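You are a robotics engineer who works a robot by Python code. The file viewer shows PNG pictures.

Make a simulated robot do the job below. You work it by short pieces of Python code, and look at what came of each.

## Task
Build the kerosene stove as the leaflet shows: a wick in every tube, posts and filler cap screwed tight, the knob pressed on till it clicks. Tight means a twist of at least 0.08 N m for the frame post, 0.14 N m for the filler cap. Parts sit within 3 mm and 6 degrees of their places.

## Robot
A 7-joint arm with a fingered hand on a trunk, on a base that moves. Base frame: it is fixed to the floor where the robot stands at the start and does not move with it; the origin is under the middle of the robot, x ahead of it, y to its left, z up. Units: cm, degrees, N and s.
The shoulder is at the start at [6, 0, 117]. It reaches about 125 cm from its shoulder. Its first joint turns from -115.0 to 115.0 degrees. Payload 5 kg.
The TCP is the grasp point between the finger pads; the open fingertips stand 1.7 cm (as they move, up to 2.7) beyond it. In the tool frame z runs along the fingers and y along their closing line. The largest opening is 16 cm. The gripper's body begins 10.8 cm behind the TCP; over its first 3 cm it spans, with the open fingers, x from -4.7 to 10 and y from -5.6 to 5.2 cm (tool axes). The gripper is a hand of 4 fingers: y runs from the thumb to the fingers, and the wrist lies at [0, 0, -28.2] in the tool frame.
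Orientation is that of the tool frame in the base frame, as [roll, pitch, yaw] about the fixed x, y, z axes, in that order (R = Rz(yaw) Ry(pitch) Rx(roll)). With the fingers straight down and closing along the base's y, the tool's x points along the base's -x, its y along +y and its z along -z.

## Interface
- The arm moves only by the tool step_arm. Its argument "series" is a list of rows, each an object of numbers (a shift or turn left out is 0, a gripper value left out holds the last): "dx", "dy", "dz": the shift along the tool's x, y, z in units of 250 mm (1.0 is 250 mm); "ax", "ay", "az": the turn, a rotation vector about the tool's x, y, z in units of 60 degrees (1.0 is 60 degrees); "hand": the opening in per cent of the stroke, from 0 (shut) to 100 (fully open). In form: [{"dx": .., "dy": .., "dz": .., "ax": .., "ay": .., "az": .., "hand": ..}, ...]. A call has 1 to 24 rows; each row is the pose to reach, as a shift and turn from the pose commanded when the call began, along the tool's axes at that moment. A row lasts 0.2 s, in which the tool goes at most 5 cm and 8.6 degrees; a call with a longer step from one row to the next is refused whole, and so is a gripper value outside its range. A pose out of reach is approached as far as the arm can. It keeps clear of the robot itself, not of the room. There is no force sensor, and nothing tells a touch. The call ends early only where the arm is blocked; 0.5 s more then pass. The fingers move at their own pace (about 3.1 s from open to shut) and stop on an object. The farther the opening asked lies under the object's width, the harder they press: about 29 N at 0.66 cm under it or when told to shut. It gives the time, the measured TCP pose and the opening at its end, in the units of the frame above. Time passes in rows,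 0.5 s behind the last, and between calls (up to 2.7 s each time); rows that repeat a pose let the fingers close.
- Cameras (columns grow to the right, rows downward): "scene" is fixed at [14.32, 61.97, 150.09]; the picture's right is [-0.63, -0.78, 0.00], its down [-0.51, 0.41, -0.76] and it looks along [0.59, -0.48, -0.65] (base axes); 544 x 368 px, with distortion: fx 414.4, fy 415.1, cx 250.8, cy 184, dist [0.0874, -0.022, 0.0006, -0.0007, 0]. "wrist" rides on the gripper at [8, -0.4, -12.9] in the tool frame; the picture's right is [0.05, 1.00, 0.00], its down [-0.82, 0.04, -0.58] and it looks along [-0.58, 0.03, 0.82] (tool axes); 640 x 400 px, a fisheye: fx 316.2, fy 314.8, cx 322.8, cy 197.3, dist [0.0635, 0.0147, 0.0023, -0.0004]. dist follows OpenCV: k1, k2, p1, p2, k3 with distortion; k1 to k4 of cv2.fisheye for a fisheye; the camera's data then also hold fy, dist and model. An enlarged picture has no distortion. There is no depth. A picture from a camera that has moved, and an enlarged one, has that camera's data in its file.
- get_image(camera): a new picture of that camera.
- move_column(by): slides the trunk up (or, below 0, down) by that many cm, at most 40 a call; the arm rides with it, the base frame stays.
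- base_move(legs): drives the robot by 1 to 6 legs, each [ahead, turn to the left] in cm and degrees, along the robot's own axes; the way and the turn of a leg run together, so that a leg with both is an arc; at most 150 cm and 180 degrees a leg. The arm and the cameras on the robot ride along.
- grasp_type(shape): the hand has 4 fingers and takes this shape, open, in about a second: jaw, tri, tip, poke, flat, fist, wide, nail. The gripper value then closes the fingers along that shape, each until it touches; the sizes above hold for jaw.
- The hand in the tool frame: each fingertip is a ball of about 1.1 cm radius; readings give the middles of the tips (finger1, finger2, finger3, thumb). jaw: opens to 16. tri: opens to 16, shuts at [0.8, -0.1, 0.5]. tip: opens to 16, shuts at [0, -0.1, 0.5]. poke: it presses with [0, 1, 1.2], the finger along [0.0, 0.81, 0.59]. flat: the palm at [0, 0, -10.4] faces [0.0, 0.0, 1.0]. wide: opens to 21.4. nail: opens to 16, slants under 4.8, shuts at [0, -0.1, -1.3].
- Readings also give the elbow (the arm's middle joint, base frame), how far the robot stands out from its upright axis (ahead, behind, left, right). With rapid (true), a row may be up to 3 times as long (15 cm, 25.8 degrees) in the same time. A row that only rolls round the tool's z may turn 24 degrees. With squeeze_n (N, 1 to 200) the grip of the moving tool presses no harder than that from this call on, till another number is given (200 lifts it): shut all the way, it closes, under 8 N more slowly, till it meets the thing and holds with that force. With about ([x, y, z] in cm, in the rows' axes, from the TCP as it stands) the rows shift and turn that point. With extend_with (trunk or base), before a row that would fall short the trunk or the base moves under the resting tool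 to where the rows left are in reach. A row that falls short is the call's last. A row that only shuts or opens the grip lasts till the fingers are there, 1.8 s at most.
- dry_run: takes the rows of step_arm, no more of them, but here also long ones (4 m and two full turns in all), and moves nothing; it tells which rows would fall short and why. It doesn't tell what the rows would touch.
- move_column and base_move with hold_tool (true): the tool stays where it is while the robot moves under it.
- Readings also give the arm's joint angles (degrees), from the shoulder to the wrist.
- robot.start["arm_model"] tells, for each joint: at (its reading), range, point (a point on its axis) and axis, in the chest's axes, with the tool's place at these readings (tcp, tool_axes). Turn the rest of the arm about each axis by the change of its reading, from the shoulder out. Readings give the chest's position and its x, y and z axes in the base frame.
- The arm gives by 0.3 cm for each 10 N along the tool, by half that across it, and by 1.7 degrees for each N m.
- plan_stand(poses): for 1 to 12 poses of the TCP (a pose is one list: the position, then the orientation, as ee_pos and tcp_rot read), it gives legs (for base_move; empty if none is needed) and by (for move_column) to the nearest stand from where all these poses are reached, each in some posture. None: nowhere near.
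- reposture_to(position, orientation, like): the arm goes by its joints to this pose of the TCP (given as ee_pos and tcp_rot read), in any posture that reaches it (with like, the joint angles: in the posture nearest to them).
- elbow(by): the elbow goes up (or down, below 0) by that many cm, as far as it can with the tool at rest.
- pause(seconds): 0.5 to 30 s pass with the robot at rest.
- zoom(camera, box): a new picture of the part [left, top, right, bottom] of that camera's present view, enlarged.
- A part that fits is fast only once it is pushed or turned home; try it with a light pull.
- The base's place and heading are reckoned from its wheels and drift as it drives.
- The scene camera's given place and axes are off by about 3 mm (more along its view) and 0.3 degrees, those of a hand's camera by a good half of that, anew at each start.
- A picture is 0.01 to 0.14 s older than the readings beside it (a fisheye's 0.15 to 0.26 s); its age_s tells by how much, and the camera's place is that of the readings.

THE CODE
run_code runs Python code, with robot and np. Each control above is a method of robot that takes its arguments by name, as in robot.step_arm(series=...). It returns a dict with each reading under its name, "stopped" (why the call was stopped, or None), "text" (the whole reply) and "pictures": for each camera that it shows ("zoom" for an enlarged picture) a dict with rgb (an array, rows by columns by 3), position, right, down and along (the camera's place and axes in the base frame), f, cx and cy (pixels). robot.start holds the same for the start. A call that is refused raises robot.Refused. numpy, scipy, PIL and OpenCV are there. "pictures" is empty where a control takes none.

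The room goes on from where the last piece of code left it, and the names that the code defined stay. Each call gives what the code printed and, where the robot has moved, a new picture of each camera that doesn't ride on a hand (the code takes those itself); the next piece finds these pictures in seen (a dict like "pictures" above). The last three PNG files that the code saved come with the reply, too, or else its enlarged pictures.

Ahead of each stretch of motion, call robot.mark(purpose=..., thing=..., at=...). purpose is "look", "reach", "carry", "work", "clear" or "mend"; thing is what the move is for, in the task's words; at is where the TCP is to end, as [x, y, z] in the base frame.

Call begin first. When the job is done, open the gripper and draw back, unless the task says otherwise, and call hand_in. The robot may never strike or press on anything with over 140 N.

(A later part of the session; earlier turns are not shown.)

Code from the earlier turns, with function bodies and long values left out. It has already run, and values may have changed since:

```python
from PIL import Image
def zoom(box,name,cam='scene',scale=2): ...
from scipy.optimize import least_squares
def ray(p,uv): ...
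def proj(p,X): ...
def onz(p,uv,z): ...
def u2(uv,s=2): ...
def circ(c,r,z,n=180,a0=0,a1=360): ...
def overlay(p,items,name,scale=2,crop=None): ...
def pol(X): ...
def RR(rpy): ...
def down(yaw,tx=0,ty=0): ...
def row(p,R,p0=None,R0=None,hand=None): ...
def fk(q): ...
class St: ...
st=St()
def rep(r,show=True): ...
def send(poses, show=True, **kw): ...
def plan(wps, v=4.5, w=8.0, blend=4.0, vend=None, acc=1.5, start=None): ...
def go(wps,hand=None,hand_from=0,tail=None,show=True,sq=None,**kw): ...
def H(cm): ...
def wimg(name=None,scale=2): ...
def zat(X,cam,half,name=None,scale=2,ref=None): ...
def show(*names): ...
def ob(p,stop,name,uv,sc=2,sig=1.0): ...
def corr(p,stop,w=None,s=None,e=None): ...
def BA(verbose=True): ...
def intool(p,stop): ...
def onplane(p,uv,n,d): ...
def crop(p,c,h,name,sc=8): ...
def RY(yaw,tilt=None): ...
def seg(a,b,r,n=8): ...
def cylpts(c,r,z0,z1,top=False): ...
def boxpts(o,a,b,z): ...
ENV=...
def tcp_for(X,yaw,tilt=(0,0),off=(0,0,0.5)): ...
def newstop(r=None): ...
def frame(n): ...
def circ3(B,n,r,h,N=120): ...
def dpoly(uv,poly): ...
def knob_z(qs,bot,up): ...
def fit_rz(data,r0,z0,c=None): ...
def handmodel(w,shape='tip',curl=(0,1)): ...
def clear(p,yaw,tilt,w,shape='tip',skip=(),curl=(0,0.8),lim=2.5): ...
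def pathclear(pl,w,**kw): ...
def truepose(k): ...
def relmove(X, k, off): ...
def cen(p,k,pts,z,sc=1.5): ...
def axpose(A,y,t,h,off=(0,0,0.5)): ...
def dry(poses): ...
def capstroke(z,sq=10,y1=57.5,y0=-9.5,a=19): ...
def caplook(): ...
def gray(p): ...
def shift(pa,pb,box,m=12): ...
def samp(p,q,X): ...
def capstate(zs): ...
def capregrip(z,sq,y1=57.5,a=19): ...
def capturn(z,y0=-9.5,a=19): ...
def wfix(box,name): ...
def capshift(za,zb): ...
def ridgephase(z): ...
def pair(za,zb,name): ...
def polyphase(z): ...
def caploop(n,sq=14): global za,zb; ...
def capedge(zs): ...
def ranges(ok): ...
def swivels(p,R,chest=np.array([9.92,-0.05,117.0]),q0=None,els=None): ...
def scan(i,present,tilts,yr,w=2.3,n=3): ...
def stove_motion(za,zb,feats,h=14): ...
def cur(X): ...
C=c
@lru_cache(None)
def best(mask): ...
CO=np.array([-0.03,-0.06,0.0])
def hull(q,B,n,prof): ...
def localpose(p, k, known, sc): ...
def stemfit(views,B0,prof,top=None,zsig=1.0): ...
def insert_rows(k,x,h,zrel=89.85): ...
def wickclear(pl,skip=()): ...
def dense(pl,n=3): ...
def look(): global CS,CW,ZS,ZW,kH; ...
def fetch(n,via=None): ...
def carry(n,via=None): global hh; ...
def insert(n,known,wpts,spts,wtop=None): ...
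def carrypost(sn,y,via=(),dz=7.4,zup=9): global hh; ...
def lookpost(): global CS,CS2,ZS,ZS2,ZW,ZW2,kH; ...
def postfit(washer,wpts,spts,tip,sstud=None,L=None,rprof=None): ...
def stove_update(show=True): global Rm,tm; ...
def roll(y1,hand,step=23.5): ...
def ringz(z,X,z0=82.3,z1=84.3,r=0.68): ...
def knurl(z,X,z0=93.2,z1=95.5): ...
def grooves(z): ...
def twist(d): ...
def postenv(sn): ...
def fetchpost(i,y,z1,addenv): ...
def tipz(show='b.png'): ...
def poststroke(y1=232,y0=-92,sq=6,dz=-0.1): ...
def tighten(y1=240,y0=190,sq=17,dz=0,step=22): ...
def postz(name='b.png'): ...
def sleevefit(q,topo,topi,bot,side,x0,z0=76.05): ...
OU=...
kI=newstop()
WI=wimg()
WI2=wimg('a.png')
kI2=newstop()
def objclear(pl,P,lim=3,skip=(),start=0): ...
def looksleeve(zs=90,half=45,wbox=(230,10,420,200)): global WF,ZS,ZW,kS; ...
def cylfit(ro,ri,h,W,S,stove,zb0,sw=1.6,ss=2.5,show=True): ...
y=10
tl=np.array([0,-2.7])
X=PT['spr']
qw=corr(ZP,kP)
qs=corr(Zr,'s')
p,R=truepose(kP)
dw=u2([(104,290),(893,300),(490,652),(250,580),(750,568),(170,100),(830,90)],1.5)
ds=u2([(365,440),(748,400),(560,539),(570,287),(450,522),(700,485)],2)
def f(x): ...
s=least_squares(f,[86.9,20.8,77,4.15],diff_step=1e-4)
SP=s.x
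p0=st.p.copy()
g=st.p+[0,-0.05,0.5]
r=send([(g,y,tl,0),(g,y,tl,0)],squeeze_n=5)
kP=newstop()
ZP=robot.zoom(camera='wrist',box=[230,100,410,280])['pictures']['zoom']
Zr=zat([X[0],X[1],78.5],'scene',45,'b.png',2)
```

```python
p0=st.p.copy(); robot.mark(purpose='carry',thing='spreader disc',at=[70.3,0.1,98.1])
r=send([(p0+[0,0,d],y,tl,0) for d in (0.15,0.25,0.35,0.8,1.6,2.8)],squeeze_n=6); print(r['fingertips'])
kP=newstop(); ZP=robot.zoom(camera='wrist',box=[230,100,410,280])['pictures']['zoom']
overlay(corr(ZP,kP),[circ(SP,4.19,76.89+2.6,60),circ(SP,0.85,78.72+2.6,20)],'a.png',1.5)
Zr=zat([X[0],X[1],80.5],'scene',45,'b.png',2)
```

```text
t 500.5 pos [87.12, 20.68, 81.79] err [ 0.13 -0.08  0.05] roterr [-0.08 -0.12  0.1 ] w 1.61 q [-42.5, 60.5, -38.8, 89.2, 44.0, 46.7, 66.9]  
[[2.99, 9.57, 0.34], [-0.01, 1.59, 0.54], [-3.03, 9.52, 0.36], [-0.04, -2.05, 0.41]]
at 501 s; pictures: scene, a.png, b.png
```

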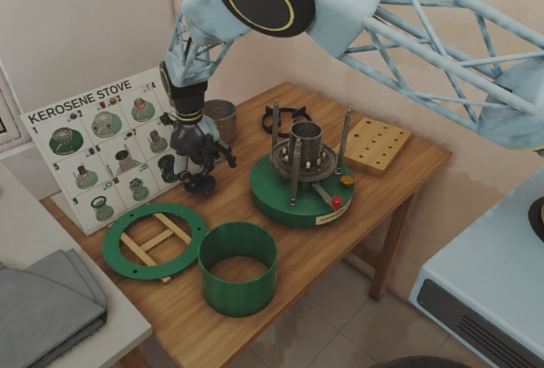

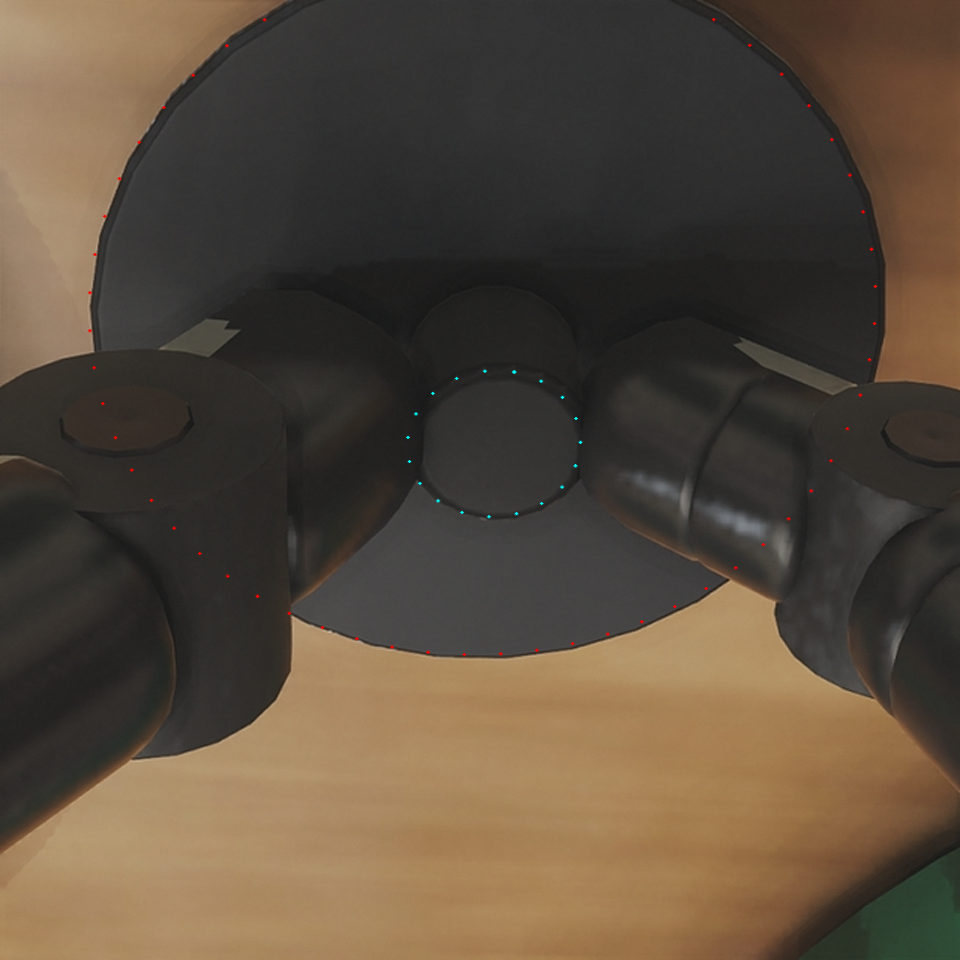

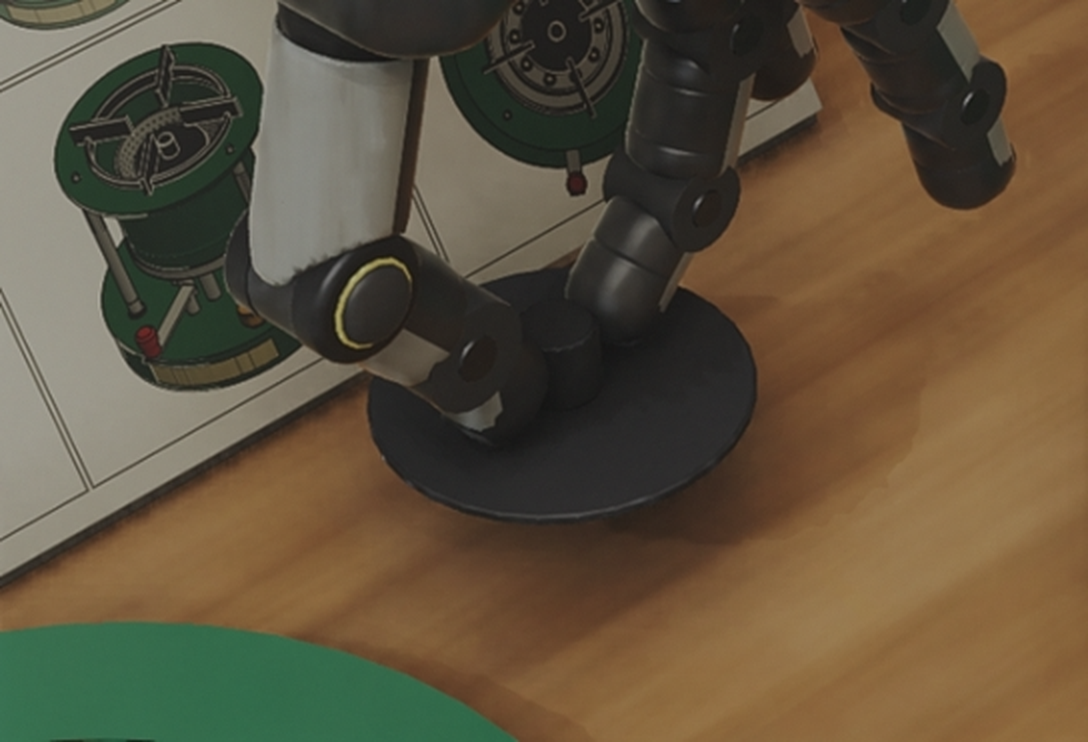

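```python
ENV.pop('spr',None); c=cur(C); y2=32; offS=np.array([0.05,-0.15,2.2]); p0=st.p.copy()
g=tcp_for([c[0],c[1],97.55],y2,tl,offS)-np.array([-0.05,-0.08,0.05])
pl=plan([(p0+[0,0,6],y,tl),(np.array([84.5,18,103.6]),16,tl),(np.r_[g[:2],103.6],y2,tl),(g,y2,tl)],blend=[3,5,2.5],acc=1.3,vend=0.9,v=3.8)
P=cylpts([0.05,-0.15],4.2,2.2,3.05)
c1=pathclear(dense(pl),1.7,shape='tip',lim=3); c2=objclear(pl,P); print(len(pl),c1,c2,g)
if min(c1.values())>1 and min(c2.values())>0.4:
    r=send([(p,yy,tt,0) for p,yy,tt in pl]); print(r['fingertips']); looksleeve(97,45,(200,60,440,300))
```

```text
15 {'PC': 2.85, 'innerS': 2.41} {'innerS': 0.67} [70.35  0.1  99.7 ]
t 504.0 pos [70.4, 0.04, 99.61] err [ 0.05 -0.06 -0.09] roterr [-0.02  0.22 -0.3 ] w 1.6 q [-39.5, 29.0, -46.4, 120.9, 28.8, 40.5, 32.9]  
[[2.99, 9.57, 0.34], [-0.01, 1.59, 0.54], [-3.03, 9.52, 0.36], [-0.04, -2.05, 0.41]]
at 504 s; pictures: scene, b.png, a.png
```

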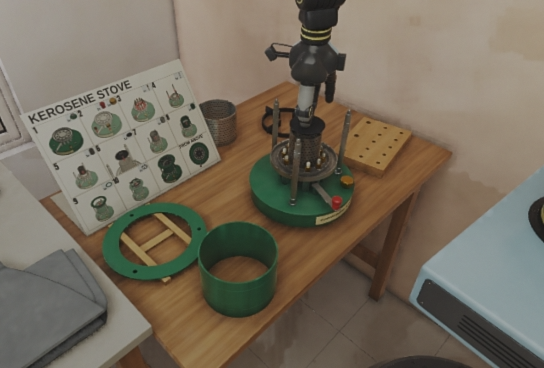

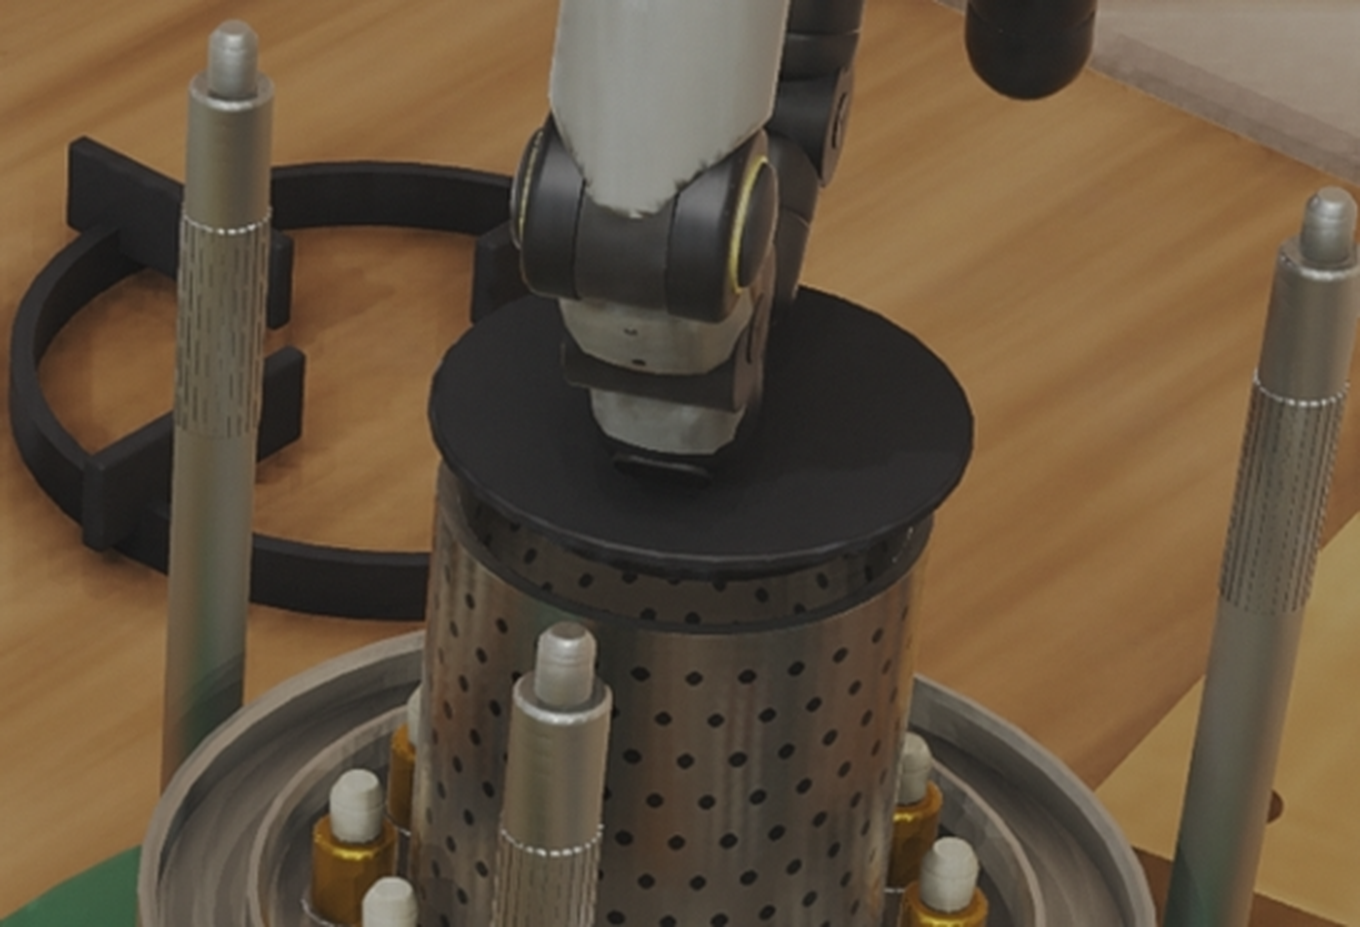

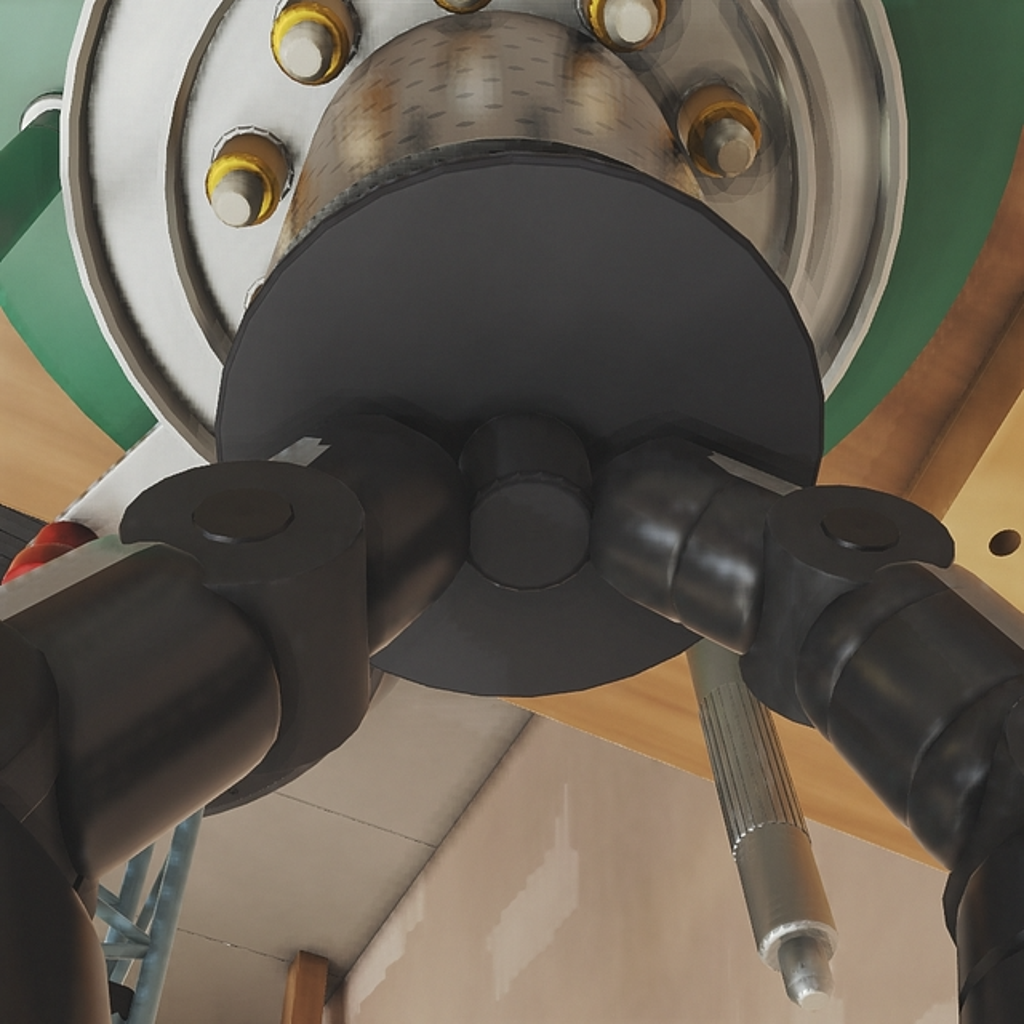

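```python
xs=cylfit(4.2,0.85,0.28,dict(side=[(216,430),(824,440),(510,696),(400,673),(650,666),(520,150),(300,240),(750,241)]),
 dict(side=[(428,405),(974,430),(700,571),(560,546),(860,551),(480,318),(900,330)],to=[(700,557)]),[(8.3,88.3,[(60,150),(85,10),(908,130),(885,10),(125,385),(860,355)]),(3.82,87.5,[(490,11)])],97.3)
q=corr(ZS,'s'); pts=u2([(700,632),(600,622),(800,620),(900,570),(470,545),(935,500),(439,475)],2.5)
s=least_squares(lambda x:dpoly(pts,proj(q,circ3([x[0],x[1],96.0],[0,0,1],3.82,0))),cur(C),diff_step=1e-3); print(s.x,s.fun)
```

```text
bottom [70.42 -0.15 97.16] offset [-0.1   0.23] tilt [ 0.59 -0.6 ] e [ 0.05  0.05 -0.06 -0.12  0.08  0.01] rms 0.87
[70.41  0.03] [ 0.45  1.89 -0.54 -1.31 -1.02  1.33  0.52]
at 504 s; pictures: a.png, b.png
```

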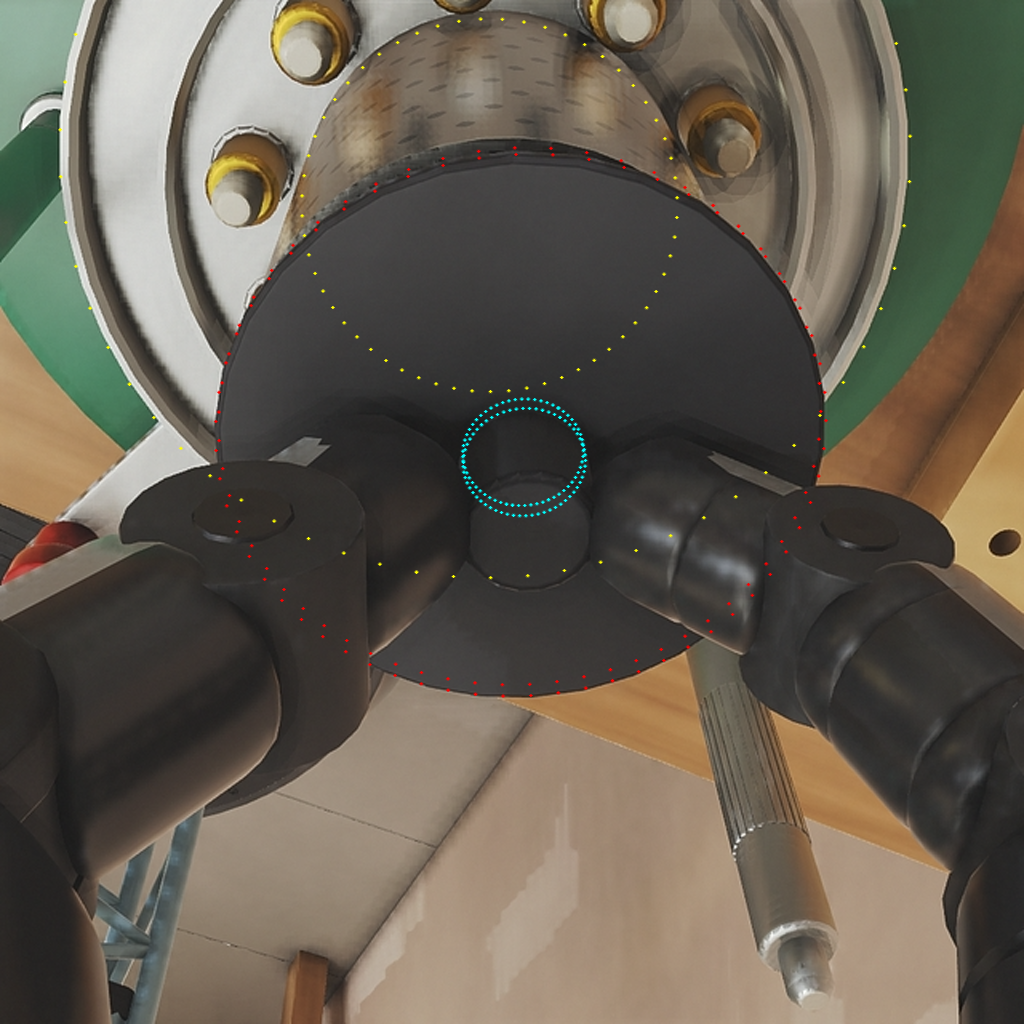

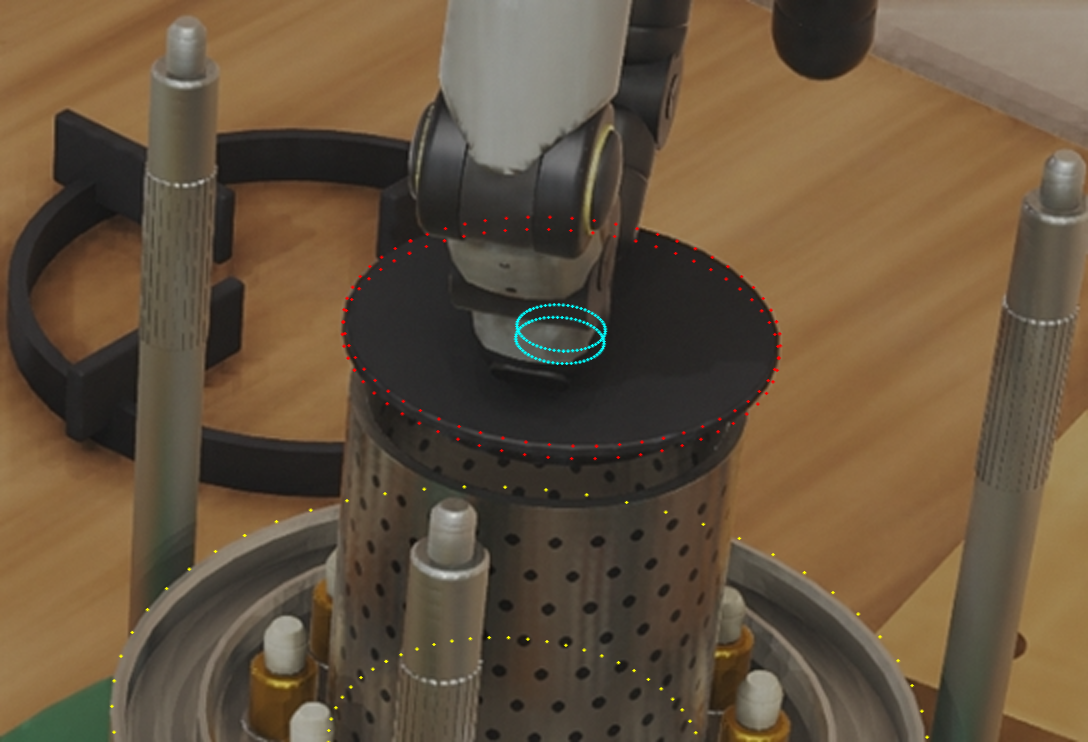

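```python
p0=st.p.copy(); d=np.array([-0.06,0.2])
r=send([(p0+np.r_[d*k,-s_],y2,tl,0) for k,s_ in ((1,0.25),(1,0.55),(1,0.85),(1,1.05),(1,1.15))]); print(r['fingertips'])
looksleeve(97,45,(200,60,440,300)); c=cur(C)
overlay(corr(ZS,'s'),[circ(c,4.2,96.3,60)],'b.png',2.5)
```

```text
t 505.2 pos [70.42, 0.17, 98.52] err [ 0.13 -0.13 -0.03] roterr [-0.02  0.22 -0.3 ] w 1.6 q [-38.8, 29.8, -45.3, 121.2, 29.9, 39.3, 32.3]  
[[2.99, 9.57, 0.34], [-0.01, 1.59, 0.54], [-3.03, 9.52, 0.36], [-0.04, -2.05, 0.41]]
at 505 s; pictures: scene, a.png, b.png
```

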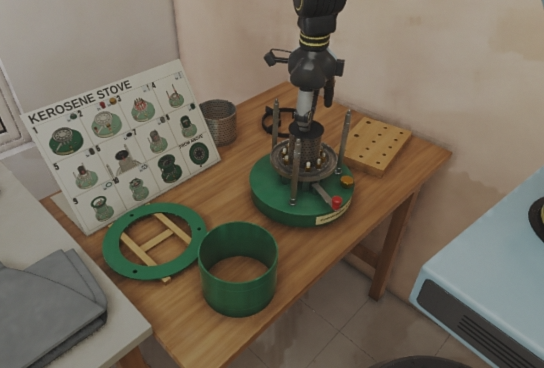

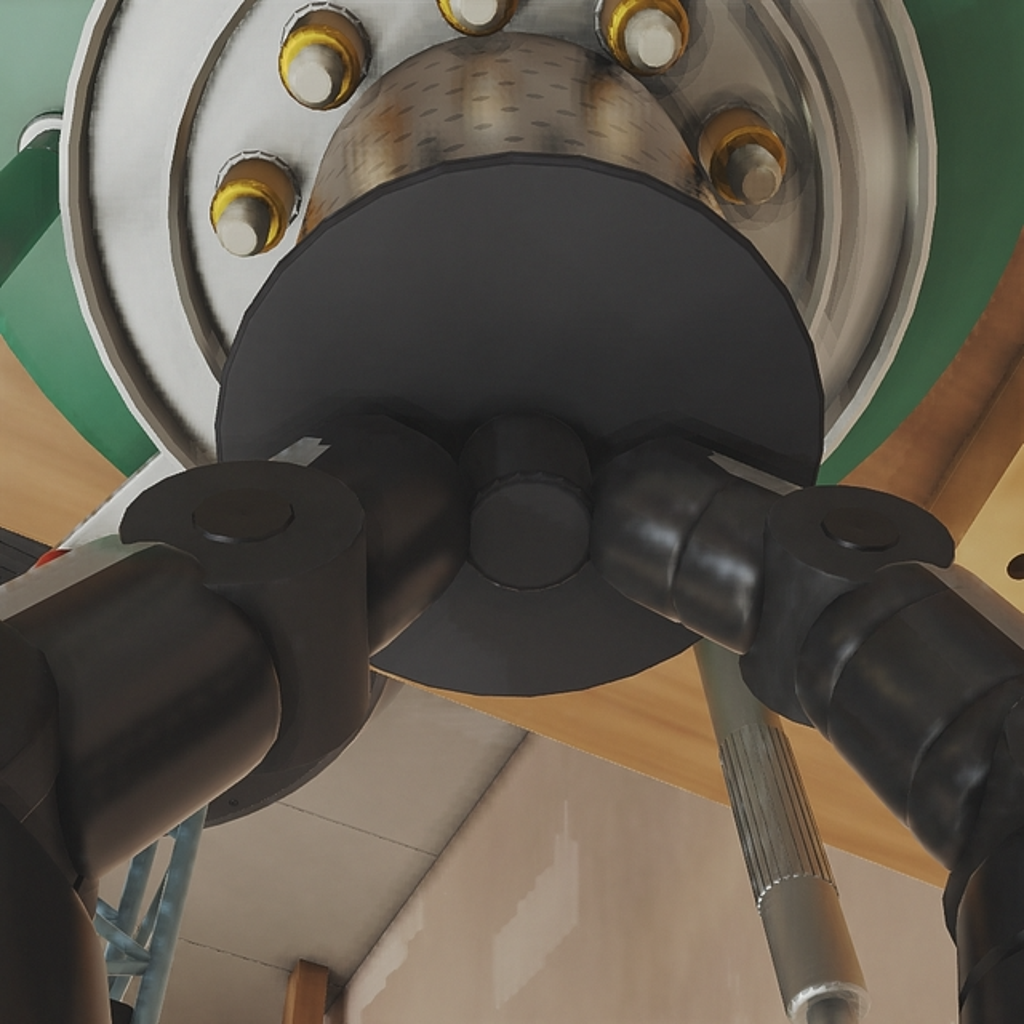

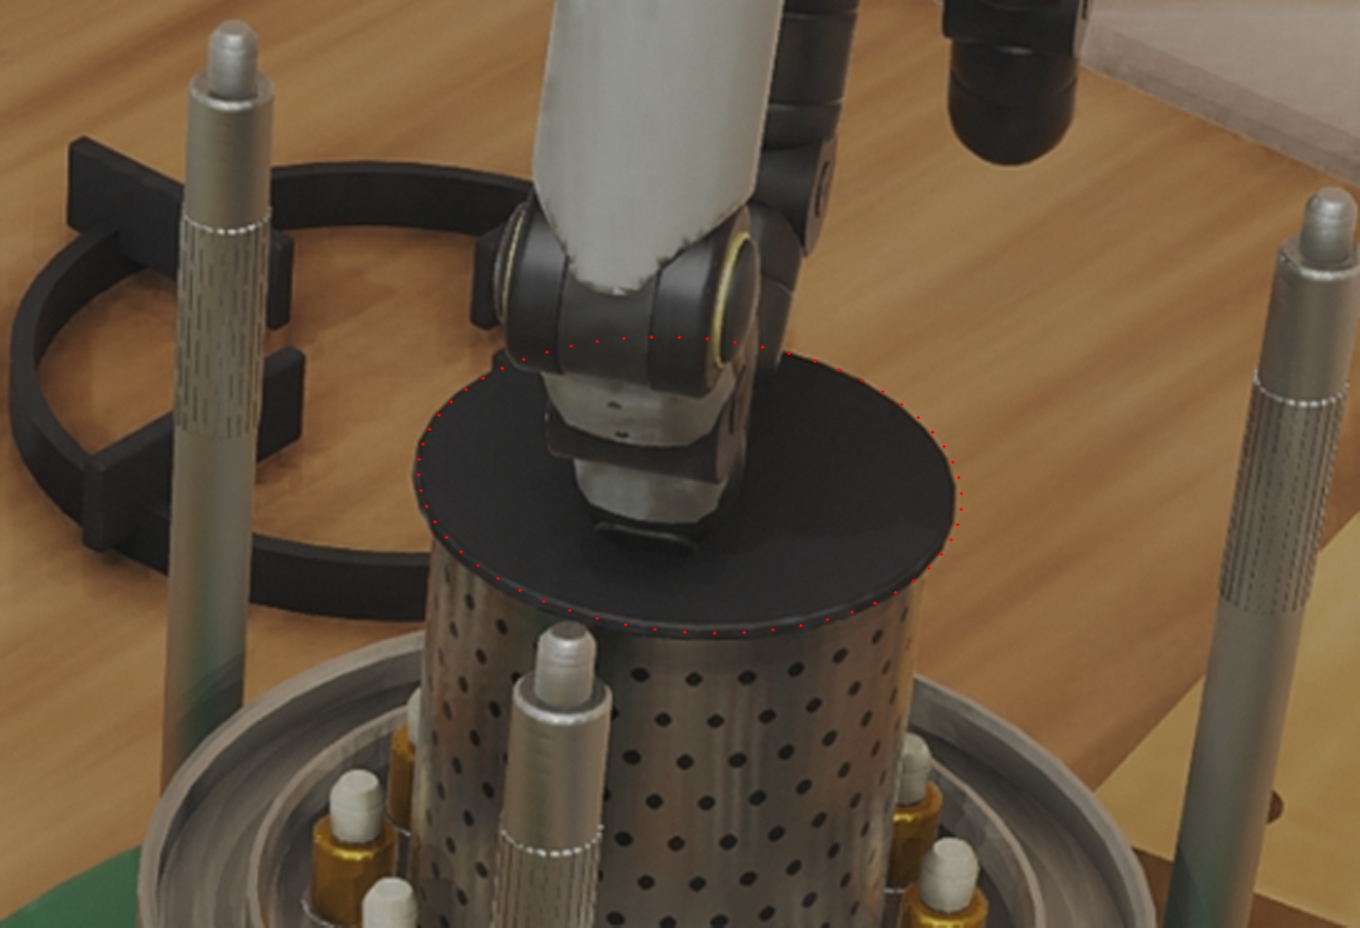

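```python
Zl1=zoom((130,40,266,176),'a.png',scale=2.0); Zl2=zoom((0,70,200,250),'b.png',scale=2.0); Zl3=zoom((170,50,400,200),'c.png',scale=2.0)
print(Zl1['rgb'].shape,Zl2['rgb'].shape,Zl3['rgb'].shape)
```

```text
(371, 544, 3) (371, 544, 3) (371, 544, 3)
at 505 s; pictures: a.png, b.png, c.png
```

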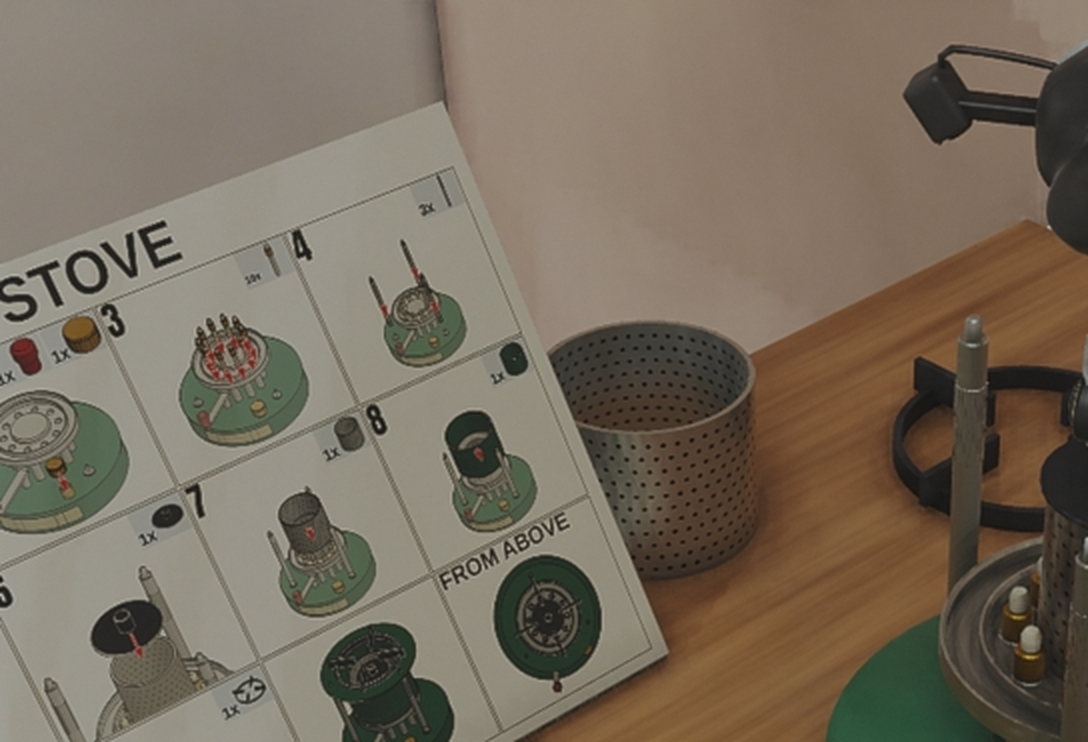

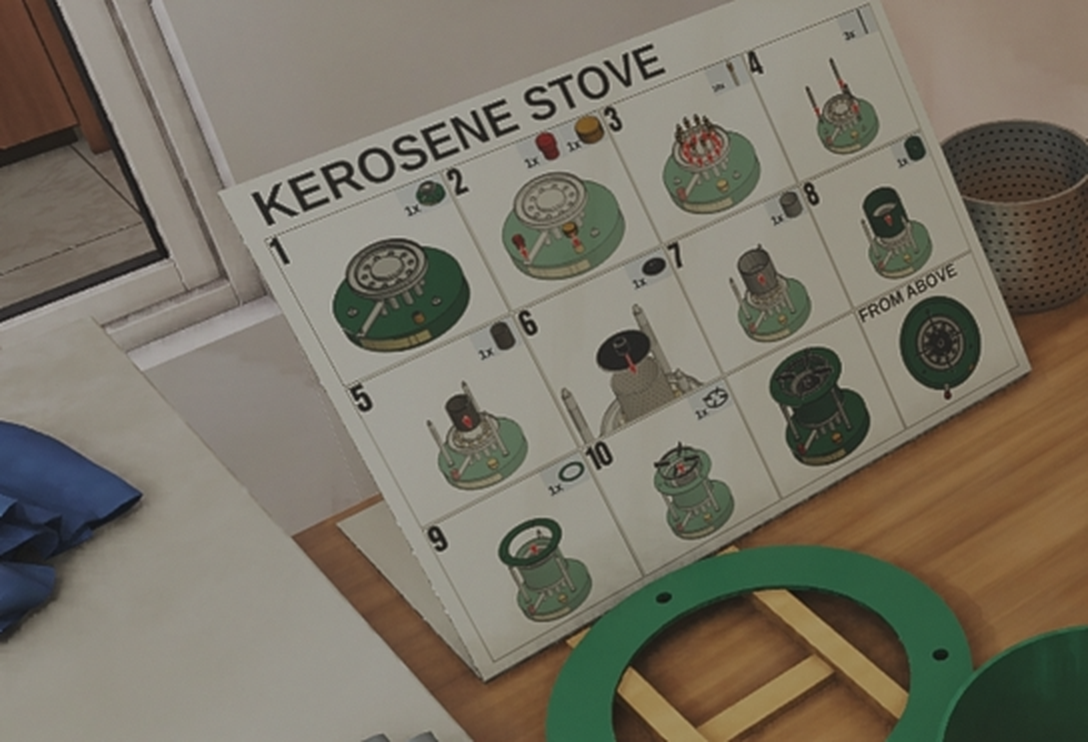

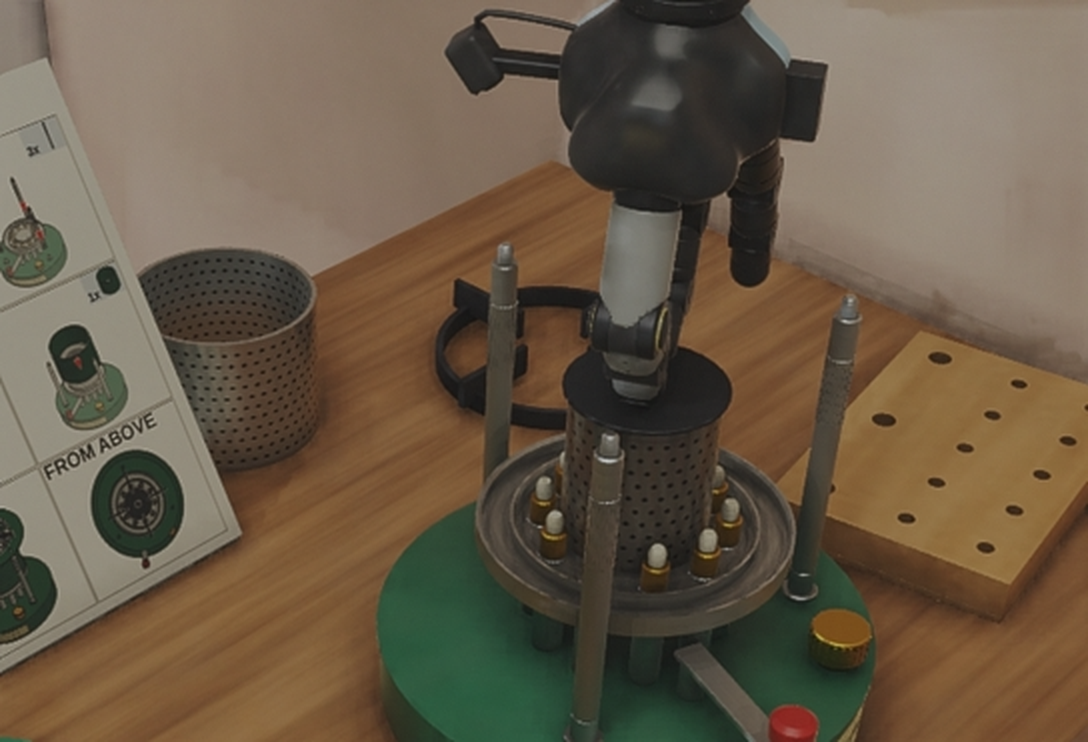

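```python
q1,q2,q3=[corr(z,'s') for z in (Zl1,Zl2,Zl3)]
def corners(x):
    a=np.array([x[0],x[1],76.3]); u=np.array([np.cos(x[2]),np.sin(x[2]),0]); b=np.array([u[1],-u[0],0]); v=b*np.sin(x[3])+np.array([0,0,np.cos(x[3])])
    return a,a+u*x[4],a+v*x[5],a+u*x[4]+v*x[5],u,b,v
def f(x):
    a,b,c_,d,*_=corners(x)
    return np.r_[proj(q1,a)[0]-u2([666,654]),proj(q2,b)[0]-u2([484,679]),proj(q1,c_)[0]-u2([443,101]),proj(q2,d)[0]-u2([220,192])]
s=least_squares(f,[95.3,8.2,np.radians(96),np.radians(24),42,30]); print(s.x,np.degrees(s.x[2:4]),s.fun); a,b,c_,d,u,bk,v=corners(s.x); print(a,b,c_,d)
print('base corner',onz(q2,u2([337,523]),76.3),'table far edge',onz(q3,u2([(315,275),(555,161)]),76.05),onz(q2,u2([(295,535),(380,497)]),76.05))
ENV['leaflet']=np.array([a+u*i+v*j for i in np.linspace(0,s.x[4],70) for j in np.linspace(0,s.x[5],55)]+[a+u*i+bk*j for i in np.linspace(0,s.x[4],50) for j in np.linspace(0,14,20)])
for y in (-90,-75,-65,-55,-45,-30):
    print(y,clear([OU[0],OU[1],84.6],y,(0,0),14.5,'jaw',lim=6),clear([OU[0],OU[1],92],y,(0,0),16,'jaw',lim=6),clear([OU[0],OU[1],100],y,(0,0),16,'jaw',lim=6))
c=cur(C)
for y in (-75,-70,-65,-60,-55,15,55): print(y,clear([c[0]+0.0,c[1],96.0],y,(0,0),13.5,'jaw',lim=3,skip=('innerS',)))
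```

```text
[95.23  8.24  1.67  0.51 41.91 30.  ] [95.6  29.24] [-0.06 -0.17  0.03  0.21  0.05  0.2  -0.01 -0.24]
[95.23  8.24 76.3 ] [91.15 49.94 76.3 ] [109.82   9.67 102.47] [105.73  51.37 102.47]
base corner [109.96  51.84  76.3 ] table far edge [[117.81 -14.96  76.05]
 [120.06 -41.22  76.05]] [[110.83  54.27  76.05]
 [111.05  48.76  76.05]]
-90 {'leaflet': 3.25, 'outer': -0.32} {'leaflet': 4.02, 'outer': 5.58} {}
-75 {'leaflet': 2.71, 'outer': -0.32} {'leaflet': 3.49, 'outer': 5.58} {'leaflet': 5.92}
-65 {'leaflet': 2.29, 'outer': -0.32} {'leaflet': 3.34, 'outer': 5.58} {'leaflet': 4.91}
-55 {'leaflet': 1.98, 'outer': -0.32} {'leaflet': 3.37, 'outer': 5.57} {'leaflet': 3.9}
-45 {'leaflet': 1.85, 'outer': -0.32} {'leaflet': 3.06, 'outer': 5.57} {'leaflet': 2.71}
-30 {'leaflet': 2.02, 'outer': -0.32} {'leaflet': 1.46, 'outer': 5.57} {'leaflet': 0.79}
-75 {'PB': 2.65, 'PC': 0.72}
-70 {'PB': 2.16, 'PC': 1.26}
-65 {'PB': 1.55, 'PC': 1.88}
-60 {'PB': 0.87, 'PC': 2.55}
-55 {'PB': 0.3}
15 {'PB': 1.81, 'PA': 1.63}
55 {'PC': 1.51, 'PA': 1.92}
at 505 s; pictures: none, as the robot has not moved
```

```python
Zc=zoom((250,50,340,110),'a.png',scale=2.0)
qc=corr(Zc,'s')
for uv in [(565,20),(563,120)]:
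    d=ray(q3,u2(uv))[0]; o=q3['position']; t=(-50.75+0.095*(o[0]-50.25)-o[1])/(d[1]-0.095*d[0]); print(o+d*t)
W=ENV['wall']; print(W.min(0),W.max(0))
Image.fromarray(WI['rgb']).resize((1280,800)).save('b.png')
```

```text
[122.61 -43.88  86.33]
[122.17 -43.92  78.02]
[ 40.   -51.72  76.  ] [119.   -44.22 129.  ]
at 505 s; pictures: a.png, b.png
```

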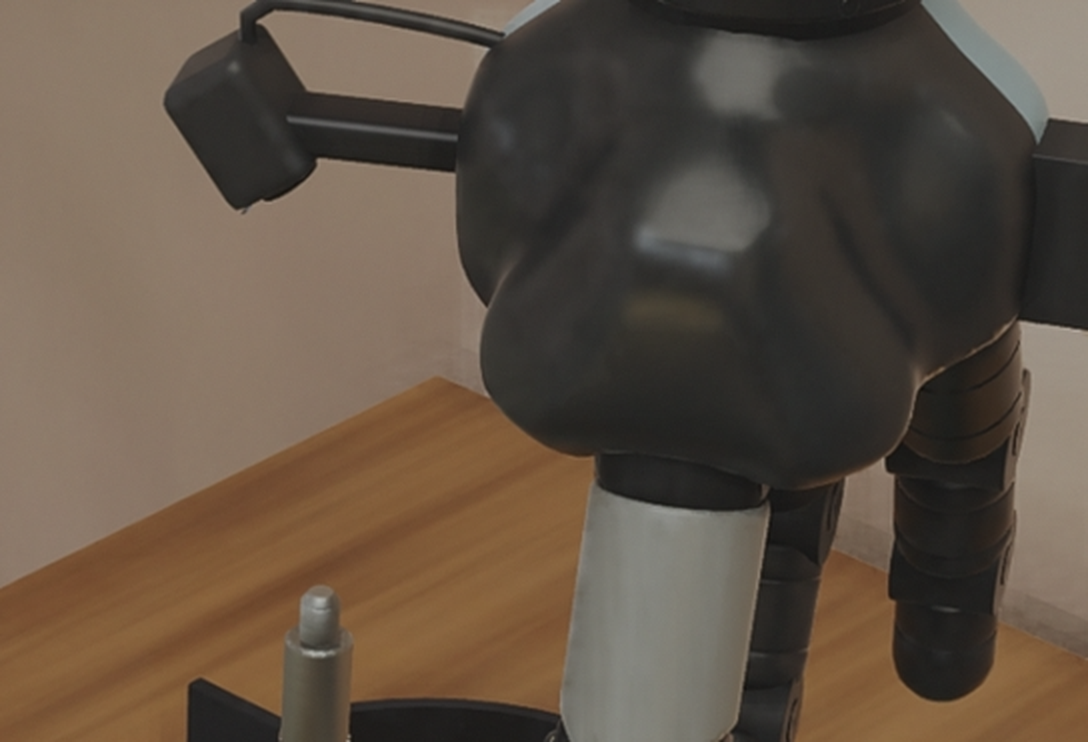

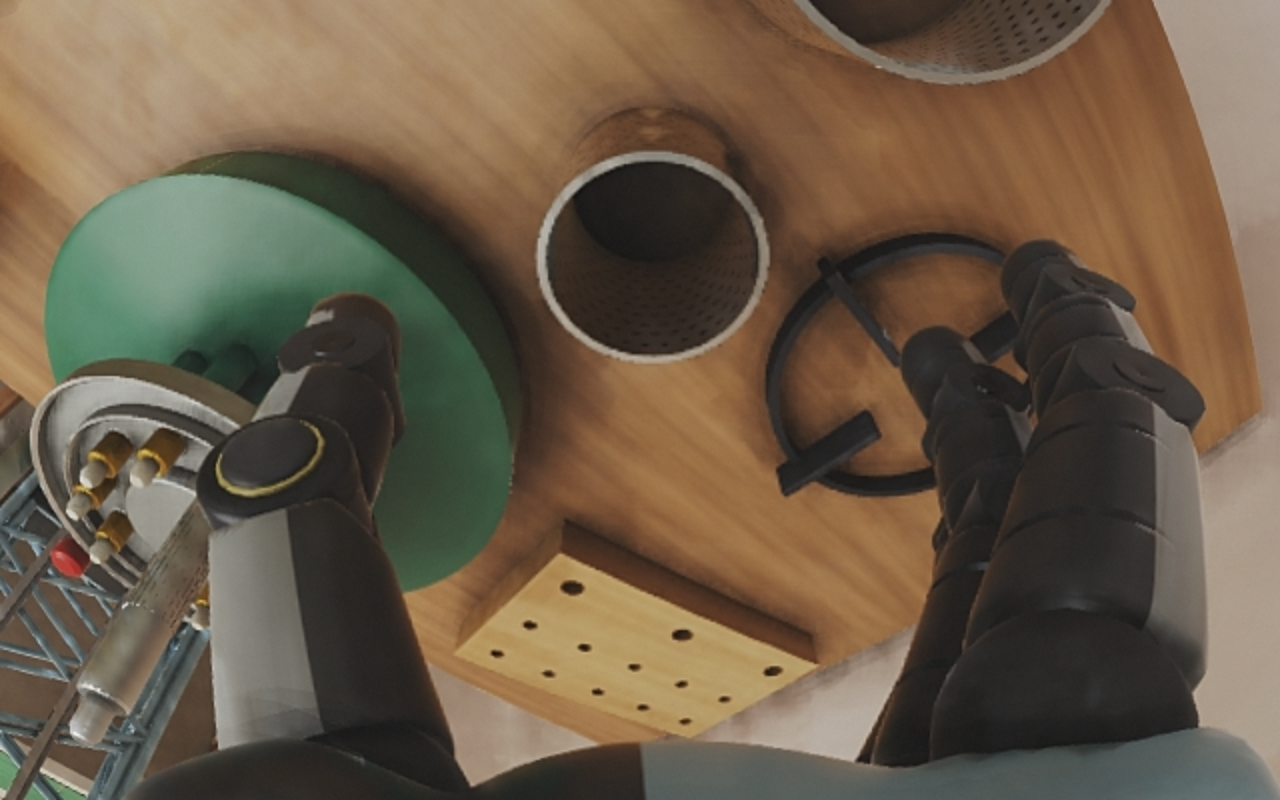

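```python
def onx(p,k,uv,x):
    q=intool(p,k); d=ray(q,u2(uv))[0]; o=q['position']; return (o+d*(x-o[0])/d[0]).round(2)
print('w16 thumb',onx(WI,kI,(332,343),1.2),onx(WI,kI,(270,455),1.4),'f1',onx(WI,kI,(1140,300),4.1),onx(WI,kI,(1160,383),4.2))
print('w7.7 thumb',onx(WI2,kI2,(387,356),1.2),onx(WI2,kI2,(237,465),1.4),'f1',onx(WI2,kI2,(915,247),4.1),onx(WI2,kI2,(1070,348),4.2))
ENV['bwall']=np.array([[122.3-0.097*(yy+43.9),yy,zz] for yy in np.arange(-44,20,0.7) for zz in np.arange(76,130,0.7)])
```

```text
w16 thumb [ 1.2  -7.39 -1.09] [ 1.4  -6.78 -5.23] f1 [ 4.1  10.07 -2.46] [ 4.2   7.63 -5.97]
w7.7 thumb [ 1.2  -5.8  -1.51] [ 1.4  -7.25 -5.52] f1 [ 4.1   5.28 -0.9 ] [ 4.2   6.49 -5.01]
at 505 s; pictures: none, as the robot has not moved
```

```python
_hm=handmodel
def handmodel(w,shape='tip',curl=(0,1)):
    if shape!='jaw' or w<7.7: return _hm(w,shape,curl)
    f=(w-7.7)/8.3
    th=[(0,-3.8,-10.5),(0,-7.25+0.4*f,-5.5),(0,-5.8-1.7*f,-1.4),(0,-1.2-w/2,0.5)]
    fi=lambda x:[(x,2.8,-11),(x,6.6+1.0*f,-5.3-0.6*f),(x,6.1+3.6*f,-1.3-1.0*f),(x,1.1+w/2,0.6)]
    Sx=[]
    for c_,rs in [(th,(1.6,1.5,1.3))]+[(fi(x),(1.45,1.3,1.15)) for x in (-3,0,3)]:
        for i in range(3): Sx+=seg(c_[i],c_[i+1],rs[i])
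    for x in (-2.5,0,2.5):
        for y_ in (-3,0,3):
            for z_ in (-13,-16,-19): Sx.append((x,y_,z_,2.6))
    Sx+=seg((5,-0.4,-14),(8.3,-0.4,-13.5),2.2,3)+seg((0,0,-21),(0,0,-30),4.2,4)+[(-5,0,-14,2.0)]
    return np.array(Sx)
c=cur(C); ENV['sprS']=np.vstack([cylpts(c,4.2,96.0,96.35,True),cylpts(c,0.85,96.3,98.2,True)])
p0=st.p.copy(); o=H(3.2)
pl=plan([(p0+[0,0,4.8],28,(0,-1.5)),(p0+[5,-0.5,6.0],10,(0,0))],blend=2.2,acc=1.4,vend=1.5,w=8.4)
print(len(pl),pathclear(dense(pl),3.8,shape='tip',curl=(0,1)),clear(pl[-1][0],10,(0,0),21,'jaw',lim=4))
robot.mark(purpose='clear',thing='spreader disc',at=pl[-1][0].tolist())
send([(p0,st.yaw,st.tilt,o)]+[(p,yy,tt,o) for p,yy,tt in pl])
r=robot.grasp_type(shape='wide'); st.hand=100; rep(r); print(r['fingertips'])
HW=lambda cm:cm/21.4*100
Zs=zat([c[0],c[1],95],'scene',45); overlay(corr(Zs,'s'),[circ(c,4.2,96.3,60)],'b.png',2.5)
```

```text
6 {'innerS': 1.22, 'sprS': 0.74} {}
t 508.1 pos [75.32, -0.32, 104.54] err [ 0.03 -0.12 -0.01] roterr [0.06 0.21 0.1 ] w 3.13 q [-40.2, 32.3, -52.3, 111.2, 32.1, 52.6, 51.6]  
t 509.0 pos [75.34, -0.29, 104.53] err [ 0.05 -0.09 -0.02] roterr [-0.02  0.1   0.2 ] w 16.76 q [-40.3, 32.2, -52.2, 111.2, 32.1, 52.5, 51.5]  
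[[3.0, 11.72, -1.1], [0.09, 11.11, -0.73], [-3.03, 11.73, -1.07], [0.03, -11.41, -1.11]]
at 509 s; pictures: scene, b.png
```

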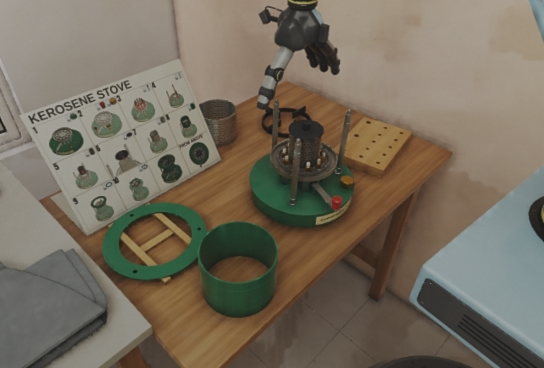

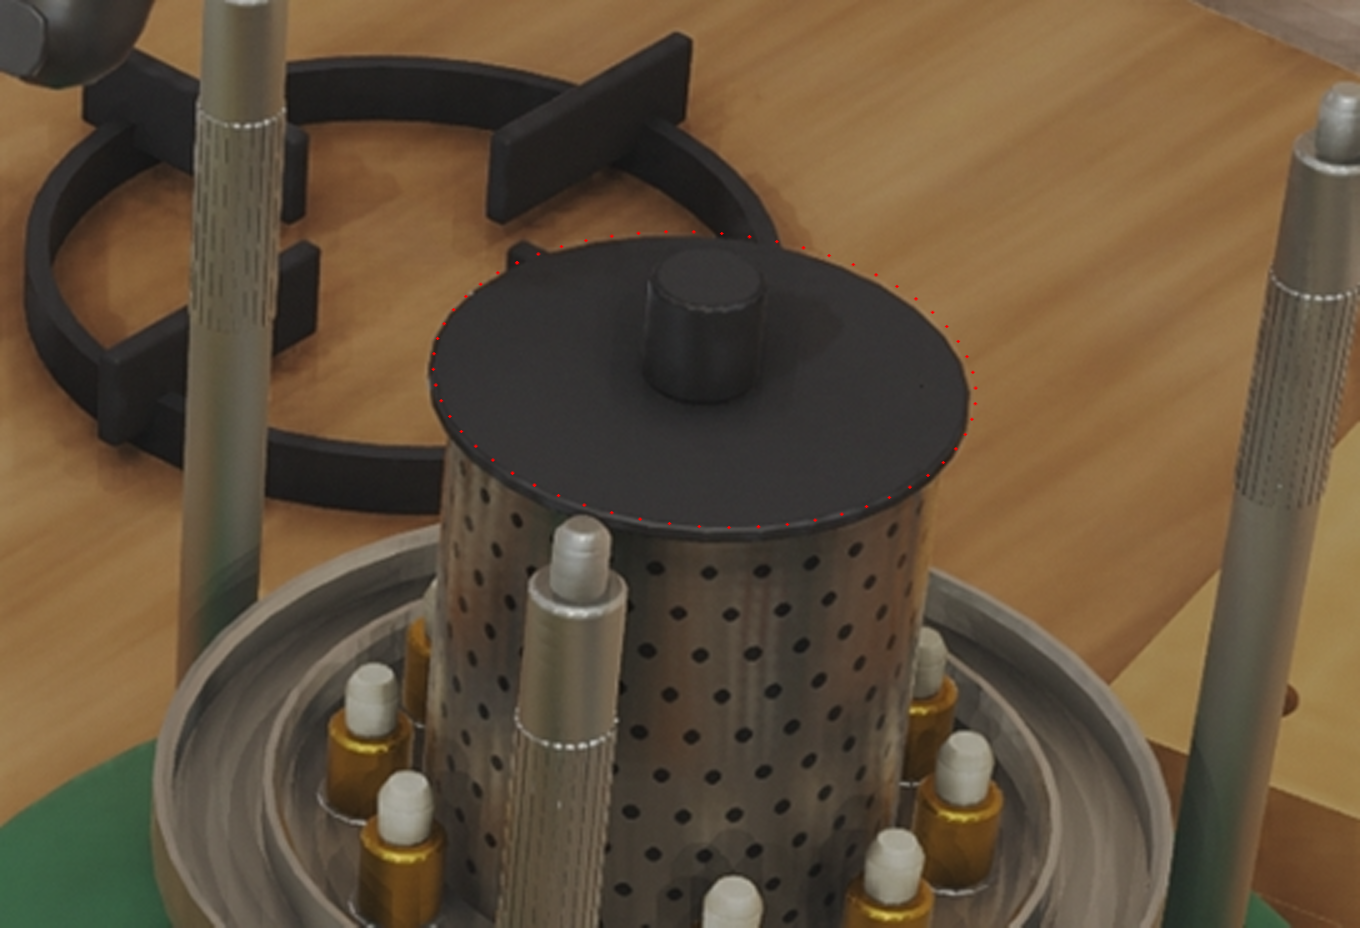

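```python
y=-55; hov=np.array([OU[0]-0.15,OU[1],89.0])-CO
pl=plan([(np.array([92,-4.5,104]),-22),(np.array([104.5,-1.8,93]),y),(hov,y)],blend=[6,3.5],acc=1.5,vend=1.1,v=4,w=8.4)
n=len(pl); ws=np.array([max(14.3,21.4-0.9*max(0,i-1)) for i in range(n)])
out={}
for (p,yy,tt),w in zip(dense(pl),np.repeat(ws,3)):
    for k,v in clear(p,yy,tt,w,'jaw',lim=4).items(): out[k]=min(out.get(k,9),v)
print(n,ws[-1],out,[clear([OU[0]-0.15,OU[1],z_],y,(0,0),14.3,'jaw',lim=4) for z_ in (87,84.6)])
print(dry(pl+[(hov-[0,0,4.5],y,(0,0))]))
```

```text
12 14.3 {'outer': 2.46, 'leaflet': 2.5, 'bwall': 3.07} [{'leaflet': 2.19, 'outer': 1.08, 'bwall': 3.1}, {'leaflet': 1.97, 'outer': -0.4, 'bwall': 3.11}]
every row is in reach
at 509 s; pictures: scene
```

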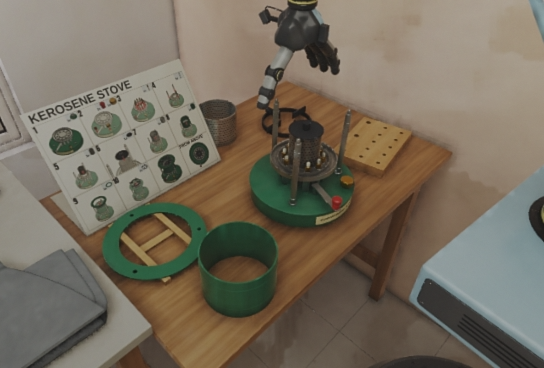

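```python
robot.mark(purpose='reach',thing='outer perforated sleeve',at=[OU[0],OU[1],85.1])
r=send([(p,yy,tt,HW(14.3)) for p,yy,tt in pl]); print(r['fingertips'],r['stands out'])
kO=newstop(); WO=wimg()
overlay(corr(WO,kO),[circ(OU[:2],OU[2],76.05+OU[4],60),circ(OU[:2],OU[3],76.05,60)],'a.png')
Zo2=zat([106,1.2,88],'scene',54,'b.png',2)
```

```text
t 512.0 pos [106.43, 1.0, 88.93] err [ 0.19 -0.12 -0.07] roterr [-0.08 -0.06 -0.1 ] w 14.25 q [-19.6, 74.3, -51.9, 50.7, 52.2, 73.2, 125.1]  
[[2.98, 8.16, 0.58], [0.06, 8.16, 0.58], [-2.99, 8.23, 0.73], [-0.02, -8.42, 0.36]] [105.6, 31.0, 35.0, 35.0]
at 512 s; pictures: scene, a.png, b.png
```

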